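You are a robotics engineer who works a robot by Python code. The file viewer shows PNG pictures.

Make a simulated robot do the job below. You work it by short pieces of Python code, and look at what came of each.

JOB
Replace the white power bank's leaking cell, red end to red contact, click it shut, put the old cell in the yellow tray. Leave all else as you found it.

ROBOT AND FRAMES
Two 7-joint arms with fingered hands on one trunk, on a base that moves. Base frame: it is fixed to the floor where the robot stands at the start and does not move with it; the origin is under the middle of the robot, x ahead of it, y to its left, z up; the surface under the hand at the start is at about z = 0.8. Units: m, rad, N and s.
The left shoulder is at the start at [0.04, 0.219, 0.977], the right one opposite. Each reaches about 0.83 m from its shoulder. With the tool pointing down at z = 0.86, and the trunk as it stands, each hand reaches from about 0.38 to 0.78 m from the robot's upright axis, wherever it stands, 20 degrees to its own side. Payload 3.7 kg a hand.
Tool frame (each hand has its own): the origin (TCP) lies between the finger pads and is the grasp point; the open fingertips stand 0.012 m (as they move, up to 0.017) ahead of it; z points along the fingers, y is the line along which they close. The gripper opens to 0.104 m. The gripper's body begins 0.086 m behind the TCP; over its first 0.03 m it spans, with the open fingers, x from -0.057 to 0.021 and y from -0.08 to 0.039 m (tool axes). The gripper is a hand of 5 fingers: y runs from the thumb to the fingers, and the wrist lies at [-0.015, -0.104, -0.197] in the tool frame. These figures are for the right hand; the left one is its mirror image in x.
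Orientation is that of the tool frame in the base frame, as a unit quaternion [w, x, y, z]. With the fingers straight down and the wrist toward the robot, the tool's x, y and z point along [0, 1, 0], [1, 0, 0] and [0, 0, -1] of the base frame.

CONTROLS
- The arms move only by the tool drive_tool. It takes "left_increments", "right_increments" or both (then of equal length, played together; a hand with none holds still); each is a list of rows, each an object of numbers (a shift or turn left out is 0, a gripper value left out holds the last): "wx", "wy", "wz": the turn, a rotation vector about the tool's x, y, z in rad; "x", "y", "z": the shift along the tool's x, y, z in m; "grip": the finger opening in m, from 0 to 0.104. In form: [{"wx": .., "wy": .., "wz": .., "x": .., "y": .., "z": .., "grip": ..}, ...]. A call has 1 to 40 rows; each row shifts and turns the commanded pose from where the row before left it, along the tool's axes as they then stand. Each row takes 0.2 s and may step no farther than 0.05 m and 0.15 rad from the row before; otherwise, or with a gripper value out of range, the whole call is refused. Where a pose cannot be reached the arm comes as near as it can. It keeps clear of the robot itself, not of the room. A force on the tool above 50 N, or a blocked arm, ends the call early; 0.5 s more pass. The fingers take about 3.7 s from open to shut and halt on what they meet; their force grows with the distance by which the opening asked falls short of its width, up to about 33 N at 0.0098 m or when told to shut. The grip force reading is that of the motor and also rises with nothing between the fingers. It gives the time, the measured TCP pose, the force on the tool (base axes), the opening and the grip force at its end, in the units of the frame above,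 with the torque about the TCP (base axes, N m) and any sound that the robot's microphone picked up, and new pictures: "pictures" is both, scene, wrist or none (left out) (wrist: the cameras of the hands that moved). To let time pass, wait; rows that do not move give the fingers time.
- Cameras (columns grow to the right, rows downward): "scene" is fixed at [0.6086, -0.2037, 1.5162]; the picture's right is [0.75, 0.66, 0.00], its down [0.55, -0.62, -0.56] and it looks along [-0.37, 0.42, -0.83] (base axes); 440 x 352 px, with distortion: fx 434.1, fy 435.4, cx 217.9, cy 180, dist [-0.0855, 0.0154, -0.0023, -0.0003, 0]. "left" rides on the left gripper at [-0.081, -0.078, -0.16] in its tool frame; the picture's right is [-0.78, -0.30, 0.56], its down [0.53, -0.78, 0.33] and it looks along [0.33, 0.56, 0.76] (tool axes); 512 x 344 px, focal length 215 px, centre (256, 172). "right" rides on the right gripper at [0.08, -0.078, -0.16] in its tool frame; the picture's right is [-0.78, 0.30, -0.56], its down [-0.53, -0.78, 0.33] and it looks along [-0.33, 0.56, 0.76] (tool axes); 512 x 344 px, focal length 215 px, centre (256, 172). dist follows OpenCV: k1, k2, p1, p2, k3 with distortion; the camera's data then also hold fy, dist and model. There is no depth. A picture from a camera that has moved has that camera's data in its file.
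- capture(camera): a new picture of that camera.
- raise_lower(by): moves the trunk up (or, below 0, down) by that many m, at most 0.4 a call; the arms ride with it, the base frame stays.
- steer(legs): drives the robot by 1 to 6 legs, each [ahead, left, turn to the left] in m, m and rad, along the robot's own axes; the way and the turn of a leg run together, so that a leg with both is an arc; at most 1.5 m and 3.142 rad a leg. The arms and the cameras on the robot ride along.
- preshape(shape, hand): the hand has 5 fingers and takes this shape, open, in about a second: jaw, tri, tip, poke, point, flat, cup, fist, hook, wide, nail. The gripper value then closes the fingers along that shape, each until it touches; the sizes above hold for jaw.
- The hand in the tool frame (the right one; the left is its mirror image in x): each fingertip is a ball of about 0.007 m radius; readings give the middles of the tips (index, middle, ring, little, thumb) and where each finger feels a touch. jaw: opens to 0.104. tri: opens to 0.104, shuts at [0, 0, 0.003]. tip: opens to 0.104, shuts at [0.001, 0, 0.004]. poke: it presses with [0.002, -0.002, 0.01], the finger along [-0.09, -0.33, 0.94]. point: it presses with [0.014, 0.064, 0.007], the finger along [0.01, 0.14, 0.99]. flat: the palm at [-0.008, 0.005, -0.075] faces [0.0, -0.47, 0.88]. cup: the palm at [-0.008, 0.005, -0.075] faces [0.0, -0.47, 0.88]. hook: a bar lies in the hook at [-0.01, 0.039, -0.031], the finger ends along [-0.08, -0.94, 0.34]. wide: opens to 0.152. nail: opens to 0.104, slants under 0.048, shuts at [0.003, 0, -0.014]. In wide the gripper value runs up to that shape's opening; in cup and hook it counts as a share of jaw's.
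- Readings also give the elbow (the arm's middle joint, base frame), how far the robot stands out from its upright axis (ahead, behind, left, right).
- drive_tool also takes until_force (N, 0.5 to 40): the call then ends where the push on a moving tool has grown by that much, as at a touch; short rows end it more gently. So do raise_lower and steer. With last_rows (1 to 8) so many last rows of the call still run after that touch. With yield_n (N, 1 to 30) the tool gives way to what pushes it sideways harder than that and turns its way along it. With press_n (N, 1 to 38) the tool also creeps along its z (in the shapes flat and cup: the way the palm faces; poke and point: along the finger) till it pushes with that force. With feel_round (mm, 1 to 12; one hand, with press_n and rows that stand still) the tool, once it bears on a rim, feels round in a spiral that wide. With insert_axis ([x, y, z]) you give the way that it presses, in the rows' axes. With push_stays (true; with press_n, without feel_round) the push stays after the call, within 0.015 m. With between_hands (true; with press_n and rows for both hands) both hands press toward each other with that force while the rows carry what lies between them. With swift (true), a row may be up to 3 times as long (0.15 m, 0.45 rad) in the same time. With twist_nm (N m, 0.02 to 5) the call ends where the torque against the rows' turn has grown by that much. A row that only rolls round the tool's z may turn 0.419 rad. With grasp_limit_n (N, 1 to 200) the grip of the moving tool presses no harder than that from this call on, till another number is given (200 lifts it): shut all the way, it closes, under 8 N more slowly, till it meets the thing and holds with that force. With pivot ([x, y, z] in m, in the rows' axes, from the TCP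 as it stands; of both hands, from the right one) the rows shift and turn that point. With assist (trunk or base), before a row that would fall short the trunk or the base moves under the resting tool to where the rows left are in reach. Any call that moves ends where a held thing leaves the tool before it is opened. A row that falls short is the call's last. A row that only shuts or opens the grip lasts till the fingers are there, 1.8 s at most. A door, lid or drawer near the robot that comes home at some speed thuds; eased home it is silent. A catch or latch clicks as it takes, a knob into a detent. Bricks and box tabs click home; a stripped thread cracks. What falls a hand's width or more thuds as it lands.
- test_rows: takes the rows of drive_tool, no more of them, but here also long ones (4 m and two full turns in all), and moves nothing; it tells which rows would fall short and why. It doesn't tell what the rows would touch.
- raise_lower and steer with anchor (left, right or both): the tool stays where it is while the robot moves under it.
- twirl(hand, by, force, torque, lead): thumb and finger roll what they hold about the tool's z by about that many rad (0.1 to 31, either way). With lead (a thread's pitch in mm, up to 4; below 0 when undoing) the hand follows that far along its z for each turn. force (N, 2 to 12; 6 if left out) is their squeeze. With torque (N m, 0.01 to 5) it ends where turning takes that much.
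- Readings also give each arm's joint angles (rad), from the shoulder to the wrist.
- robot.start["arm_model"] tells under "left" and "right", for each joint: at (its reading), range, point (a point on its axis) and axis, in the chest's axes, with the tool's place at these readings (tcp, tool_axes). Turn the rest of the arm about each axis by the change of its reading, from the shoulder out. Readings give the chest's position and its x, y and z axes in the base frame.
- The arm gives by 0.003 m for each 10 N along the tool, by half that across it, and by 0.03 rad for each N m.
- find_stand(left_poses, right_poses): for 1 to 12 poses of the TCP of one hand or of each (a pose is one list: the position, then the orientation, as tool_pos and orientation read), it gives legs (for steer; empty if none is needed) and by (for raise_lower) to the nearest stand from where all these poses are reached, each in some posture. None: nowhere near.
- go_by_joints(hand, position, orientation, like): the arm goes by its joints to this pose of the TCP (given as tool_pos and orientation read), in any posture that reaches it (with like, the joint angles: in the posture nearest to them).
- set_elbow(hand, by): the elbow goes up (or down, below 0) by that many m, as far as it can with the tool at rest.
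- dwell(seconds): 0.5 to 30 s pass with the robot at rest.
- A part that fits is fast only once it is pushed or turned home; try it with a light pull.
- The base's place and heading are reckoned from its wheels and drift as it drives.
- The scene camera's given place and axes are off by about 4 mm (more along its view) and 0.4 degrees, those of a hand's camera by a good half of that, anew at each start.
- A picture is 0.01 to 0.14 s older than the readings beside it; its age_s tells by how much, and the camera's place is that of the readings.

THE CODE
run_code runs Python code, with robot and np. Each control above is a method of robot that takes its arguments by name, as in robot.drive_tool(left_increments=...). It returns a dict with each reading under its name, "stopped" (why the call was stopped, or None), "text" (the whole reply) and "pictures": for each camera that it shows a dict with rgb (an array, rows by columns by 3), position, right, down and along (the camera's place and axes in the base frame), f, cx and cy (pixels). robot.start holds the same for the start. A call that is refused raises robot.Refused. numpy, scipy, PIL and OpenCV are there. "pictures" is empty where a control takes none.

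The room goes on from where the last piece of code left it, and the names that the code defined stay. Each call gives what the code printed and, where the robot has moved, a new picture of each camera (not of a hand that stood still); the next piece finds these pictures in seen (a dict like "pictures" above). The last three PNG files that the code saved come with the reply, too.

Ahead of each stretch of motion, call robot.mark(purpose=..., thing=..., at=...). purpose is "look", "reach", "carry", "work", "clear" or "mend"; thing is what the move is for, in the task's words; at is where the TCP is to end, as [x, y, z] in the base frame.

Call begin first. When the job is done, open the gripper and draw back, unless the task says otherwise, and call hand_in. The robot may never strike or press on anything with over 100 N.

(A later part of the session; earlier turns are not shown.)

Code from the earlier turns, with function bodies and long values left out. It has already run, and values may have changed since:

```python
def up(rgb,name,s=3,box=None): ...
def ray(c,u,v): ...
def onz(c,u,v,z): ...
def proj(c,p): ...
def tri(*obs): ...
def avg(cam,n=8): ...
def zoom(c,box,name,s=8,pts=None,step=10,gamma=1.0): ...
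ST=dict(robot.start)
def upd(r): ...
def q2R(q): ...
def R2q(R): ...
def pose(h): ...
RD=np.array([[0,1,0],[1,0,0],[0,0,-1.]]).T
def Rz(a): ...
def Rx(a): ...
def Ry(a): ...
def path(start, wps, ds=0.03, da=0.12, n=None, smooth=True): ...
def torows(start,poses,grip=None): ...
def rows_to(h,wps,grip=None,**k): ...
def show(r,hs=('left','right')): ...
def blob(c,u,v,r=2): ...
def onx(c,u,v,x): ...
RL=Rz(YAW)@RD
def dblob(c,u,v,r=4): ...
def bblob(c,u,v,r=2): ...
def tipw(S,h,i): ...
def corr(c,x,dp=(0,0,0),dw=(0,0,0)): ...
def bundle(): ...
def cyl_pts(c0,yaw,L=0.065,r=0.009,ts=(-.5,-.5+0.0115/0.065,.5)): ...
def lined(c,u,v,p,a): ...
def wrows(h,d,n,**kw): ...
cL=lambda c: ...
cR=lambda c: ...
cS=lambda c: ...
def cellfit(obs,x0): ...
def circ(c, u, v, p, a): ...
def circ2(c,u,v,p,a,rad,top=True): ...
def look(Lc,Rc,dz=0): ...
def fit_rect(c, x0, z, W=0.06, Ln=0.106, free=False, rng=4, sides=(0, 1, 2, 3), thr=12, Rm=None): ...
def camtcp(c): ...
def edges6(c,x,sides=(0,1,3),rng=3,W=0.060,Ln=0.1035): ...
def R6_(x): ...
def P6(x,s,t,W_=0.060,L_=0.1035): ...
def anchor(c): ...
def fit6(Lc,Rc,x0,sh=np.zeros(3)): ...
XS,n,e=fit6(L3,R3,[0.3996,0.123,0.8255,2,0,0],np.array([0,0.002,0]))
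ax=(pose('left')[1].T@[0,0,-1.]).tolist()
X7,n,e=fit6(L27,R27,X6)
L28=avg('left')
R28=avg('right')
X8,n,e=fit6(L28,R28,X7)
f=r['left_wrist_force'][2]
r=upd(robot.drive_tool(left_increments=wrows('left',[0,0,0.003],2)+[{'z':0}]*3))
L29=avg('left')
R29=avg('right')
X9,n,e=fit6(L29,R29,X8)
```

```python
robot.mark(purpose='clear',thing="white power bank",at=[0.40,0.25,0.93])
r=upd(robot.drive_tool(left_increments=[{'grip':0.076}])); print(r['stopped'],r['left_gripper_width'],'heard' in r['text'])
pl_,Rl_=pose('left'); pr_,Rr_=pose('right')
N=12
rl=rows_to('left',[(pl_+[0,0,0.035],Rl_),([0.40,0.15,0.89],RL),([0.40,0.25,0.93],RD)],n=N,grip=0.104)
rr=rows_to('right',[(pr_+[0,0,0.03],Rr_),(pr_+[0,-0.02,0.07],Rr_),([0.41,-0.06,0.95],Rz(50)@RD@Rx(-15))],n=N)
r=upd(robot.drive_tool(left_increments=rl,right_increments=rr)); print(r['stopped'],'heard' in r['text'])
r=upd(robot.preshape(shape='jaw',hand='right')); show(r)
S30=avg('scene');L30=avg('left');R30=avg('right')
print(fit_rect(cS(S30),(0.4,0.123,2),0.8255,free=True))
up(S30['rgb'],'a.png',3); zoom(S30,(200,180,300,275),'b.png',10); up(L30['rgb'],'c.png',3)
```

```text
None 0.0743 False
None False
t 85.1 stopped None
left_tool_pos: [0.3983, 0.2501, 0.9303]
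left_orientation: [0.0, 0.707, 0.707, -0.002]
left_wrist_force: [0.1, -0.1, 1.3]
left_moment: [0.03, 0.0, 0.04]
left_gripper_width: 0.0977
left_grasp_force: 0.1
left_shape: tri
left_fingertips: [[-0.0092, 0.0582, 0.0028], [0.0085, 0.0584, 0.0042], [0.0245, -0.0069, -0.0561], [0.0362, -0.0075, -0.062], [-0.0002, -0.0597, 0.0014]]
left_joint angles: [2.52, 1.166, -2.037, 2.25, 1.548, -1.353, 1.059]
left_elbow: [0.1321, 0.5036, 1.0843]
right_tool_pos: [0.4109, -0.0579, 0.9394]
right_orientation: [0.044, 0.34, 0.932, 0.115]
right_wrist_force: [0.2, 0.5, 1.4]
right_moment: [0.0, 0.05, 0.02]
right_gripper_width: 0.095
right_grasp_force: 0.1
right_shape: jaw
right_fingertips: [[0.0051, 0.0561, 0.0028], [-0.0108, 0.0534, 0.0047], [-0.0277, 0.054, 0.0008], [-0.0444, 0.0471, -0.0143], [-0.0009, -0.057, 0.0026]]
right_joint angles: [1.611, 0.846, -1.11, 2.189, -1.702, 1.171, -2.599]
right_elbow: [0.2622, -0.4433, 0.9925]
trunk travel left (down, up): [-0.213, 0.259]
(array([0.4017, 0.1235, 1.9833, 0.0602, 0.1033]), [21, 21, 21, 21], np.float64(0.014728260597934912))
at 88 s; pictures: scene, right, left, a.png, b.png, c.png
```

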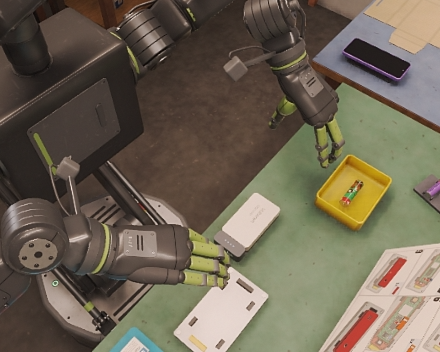

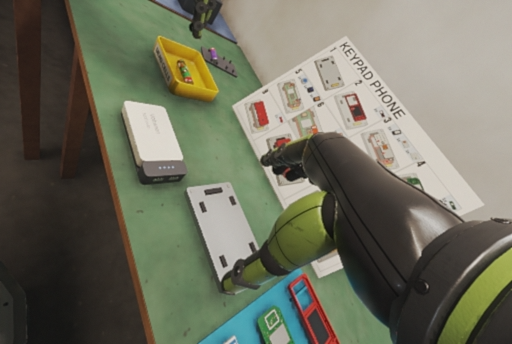

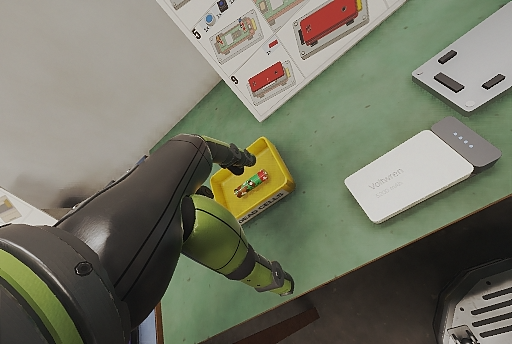

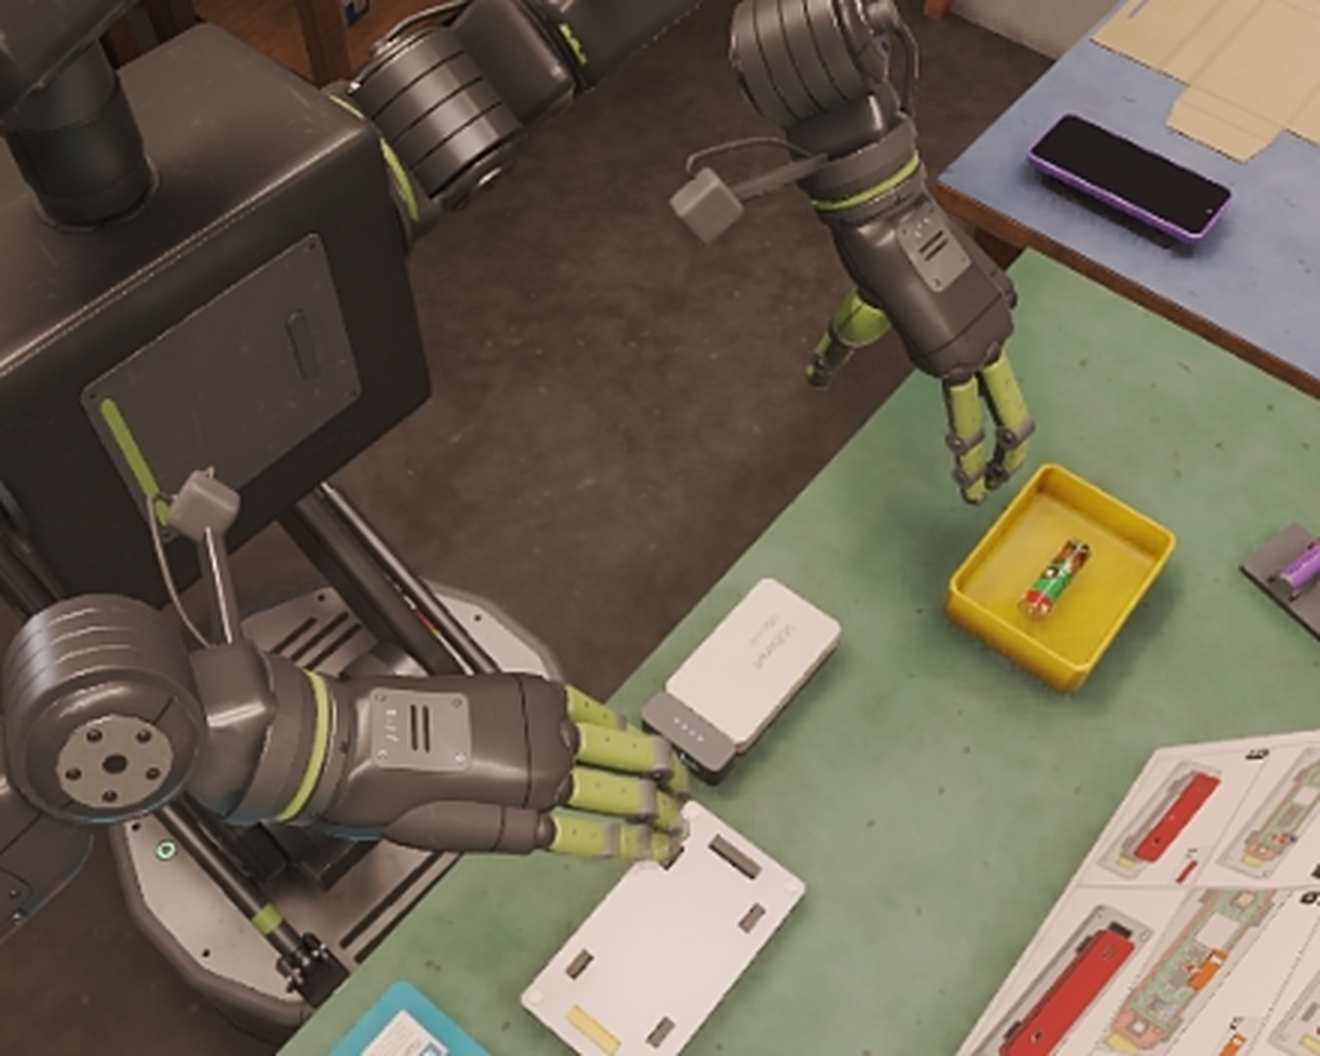

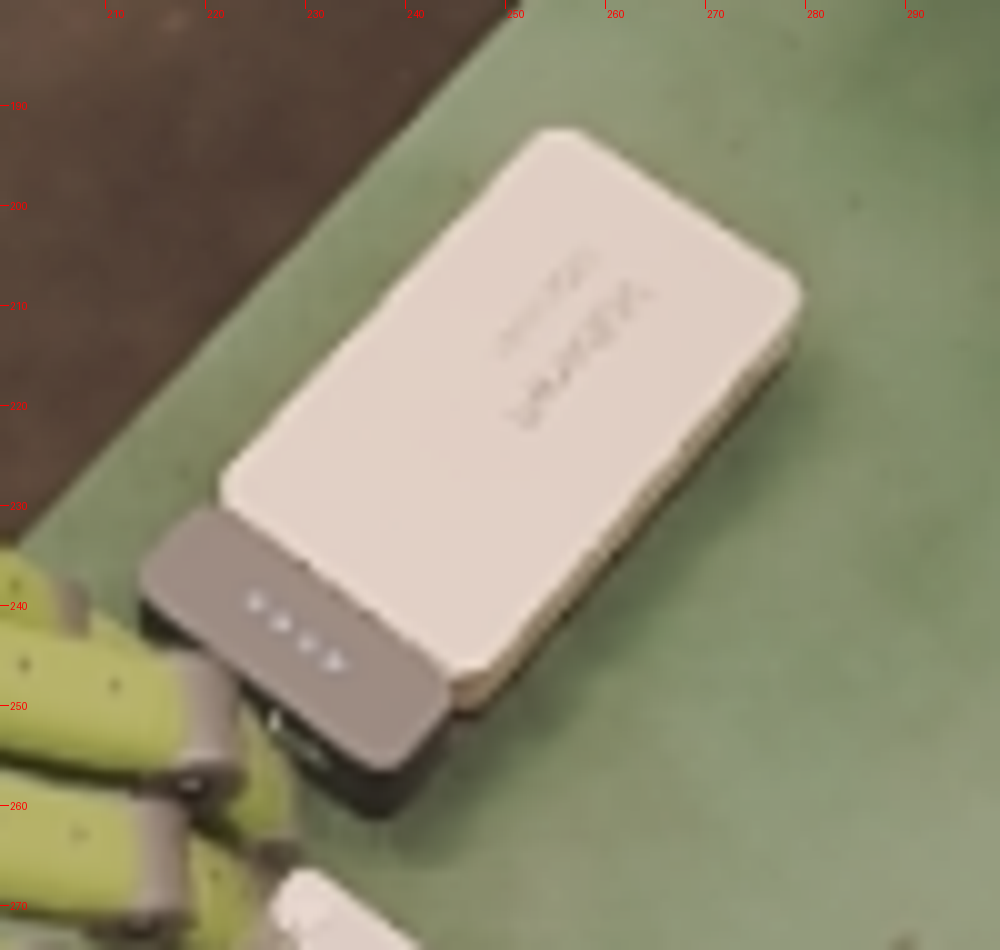

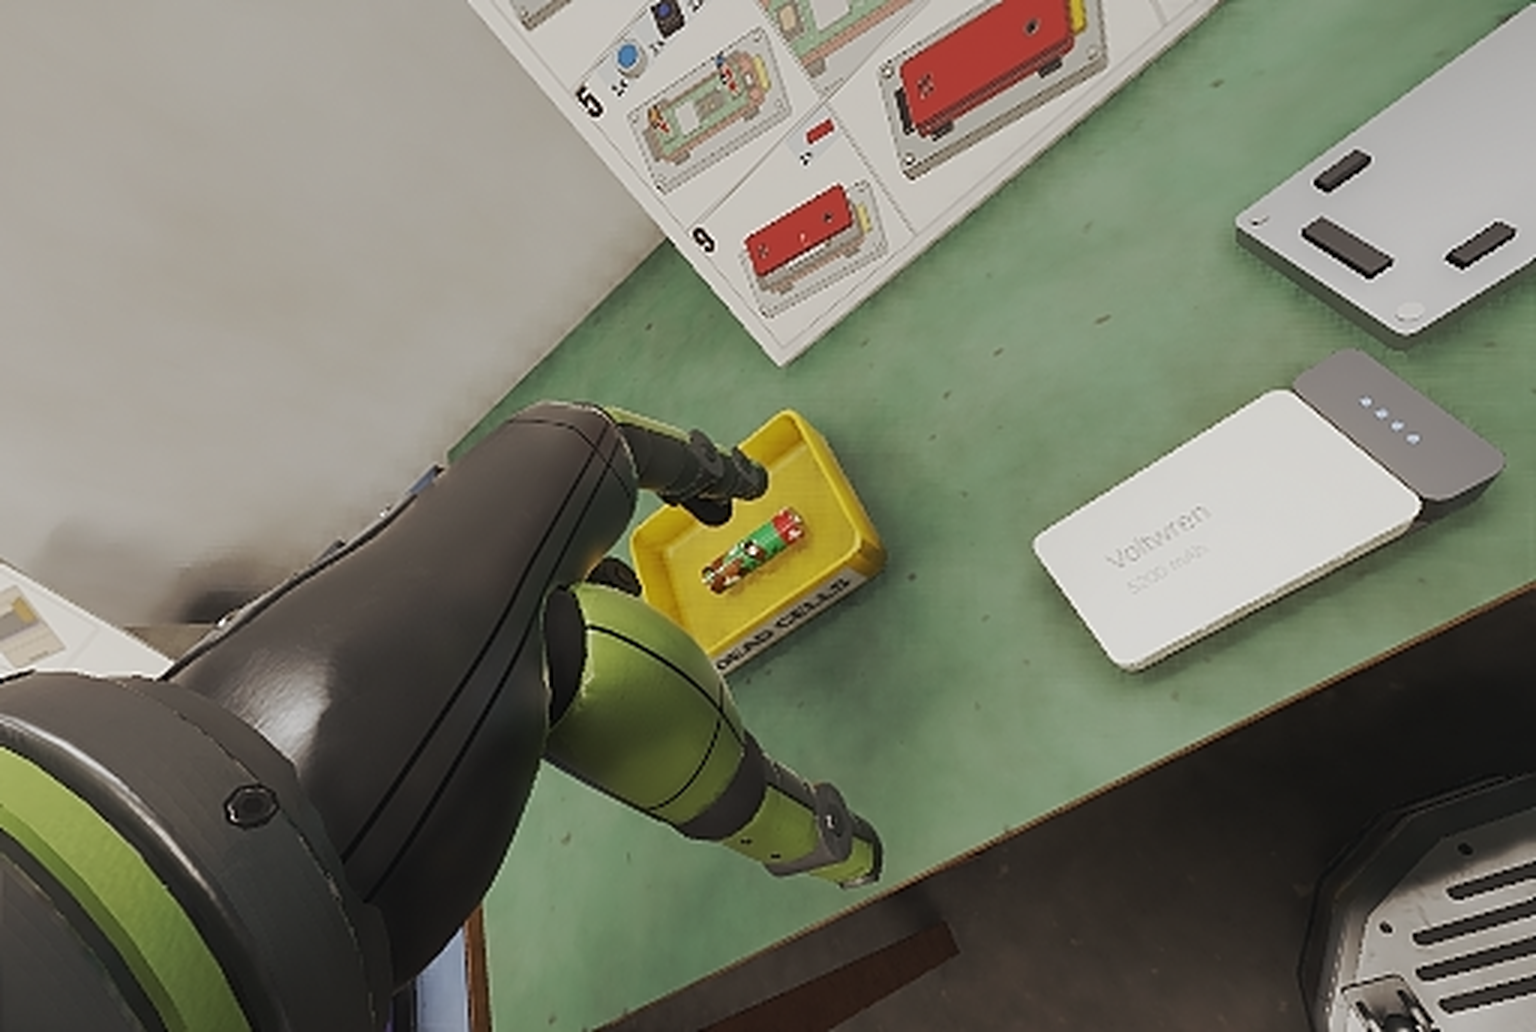

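Request:
hand_in()

```text
Handed in.
```

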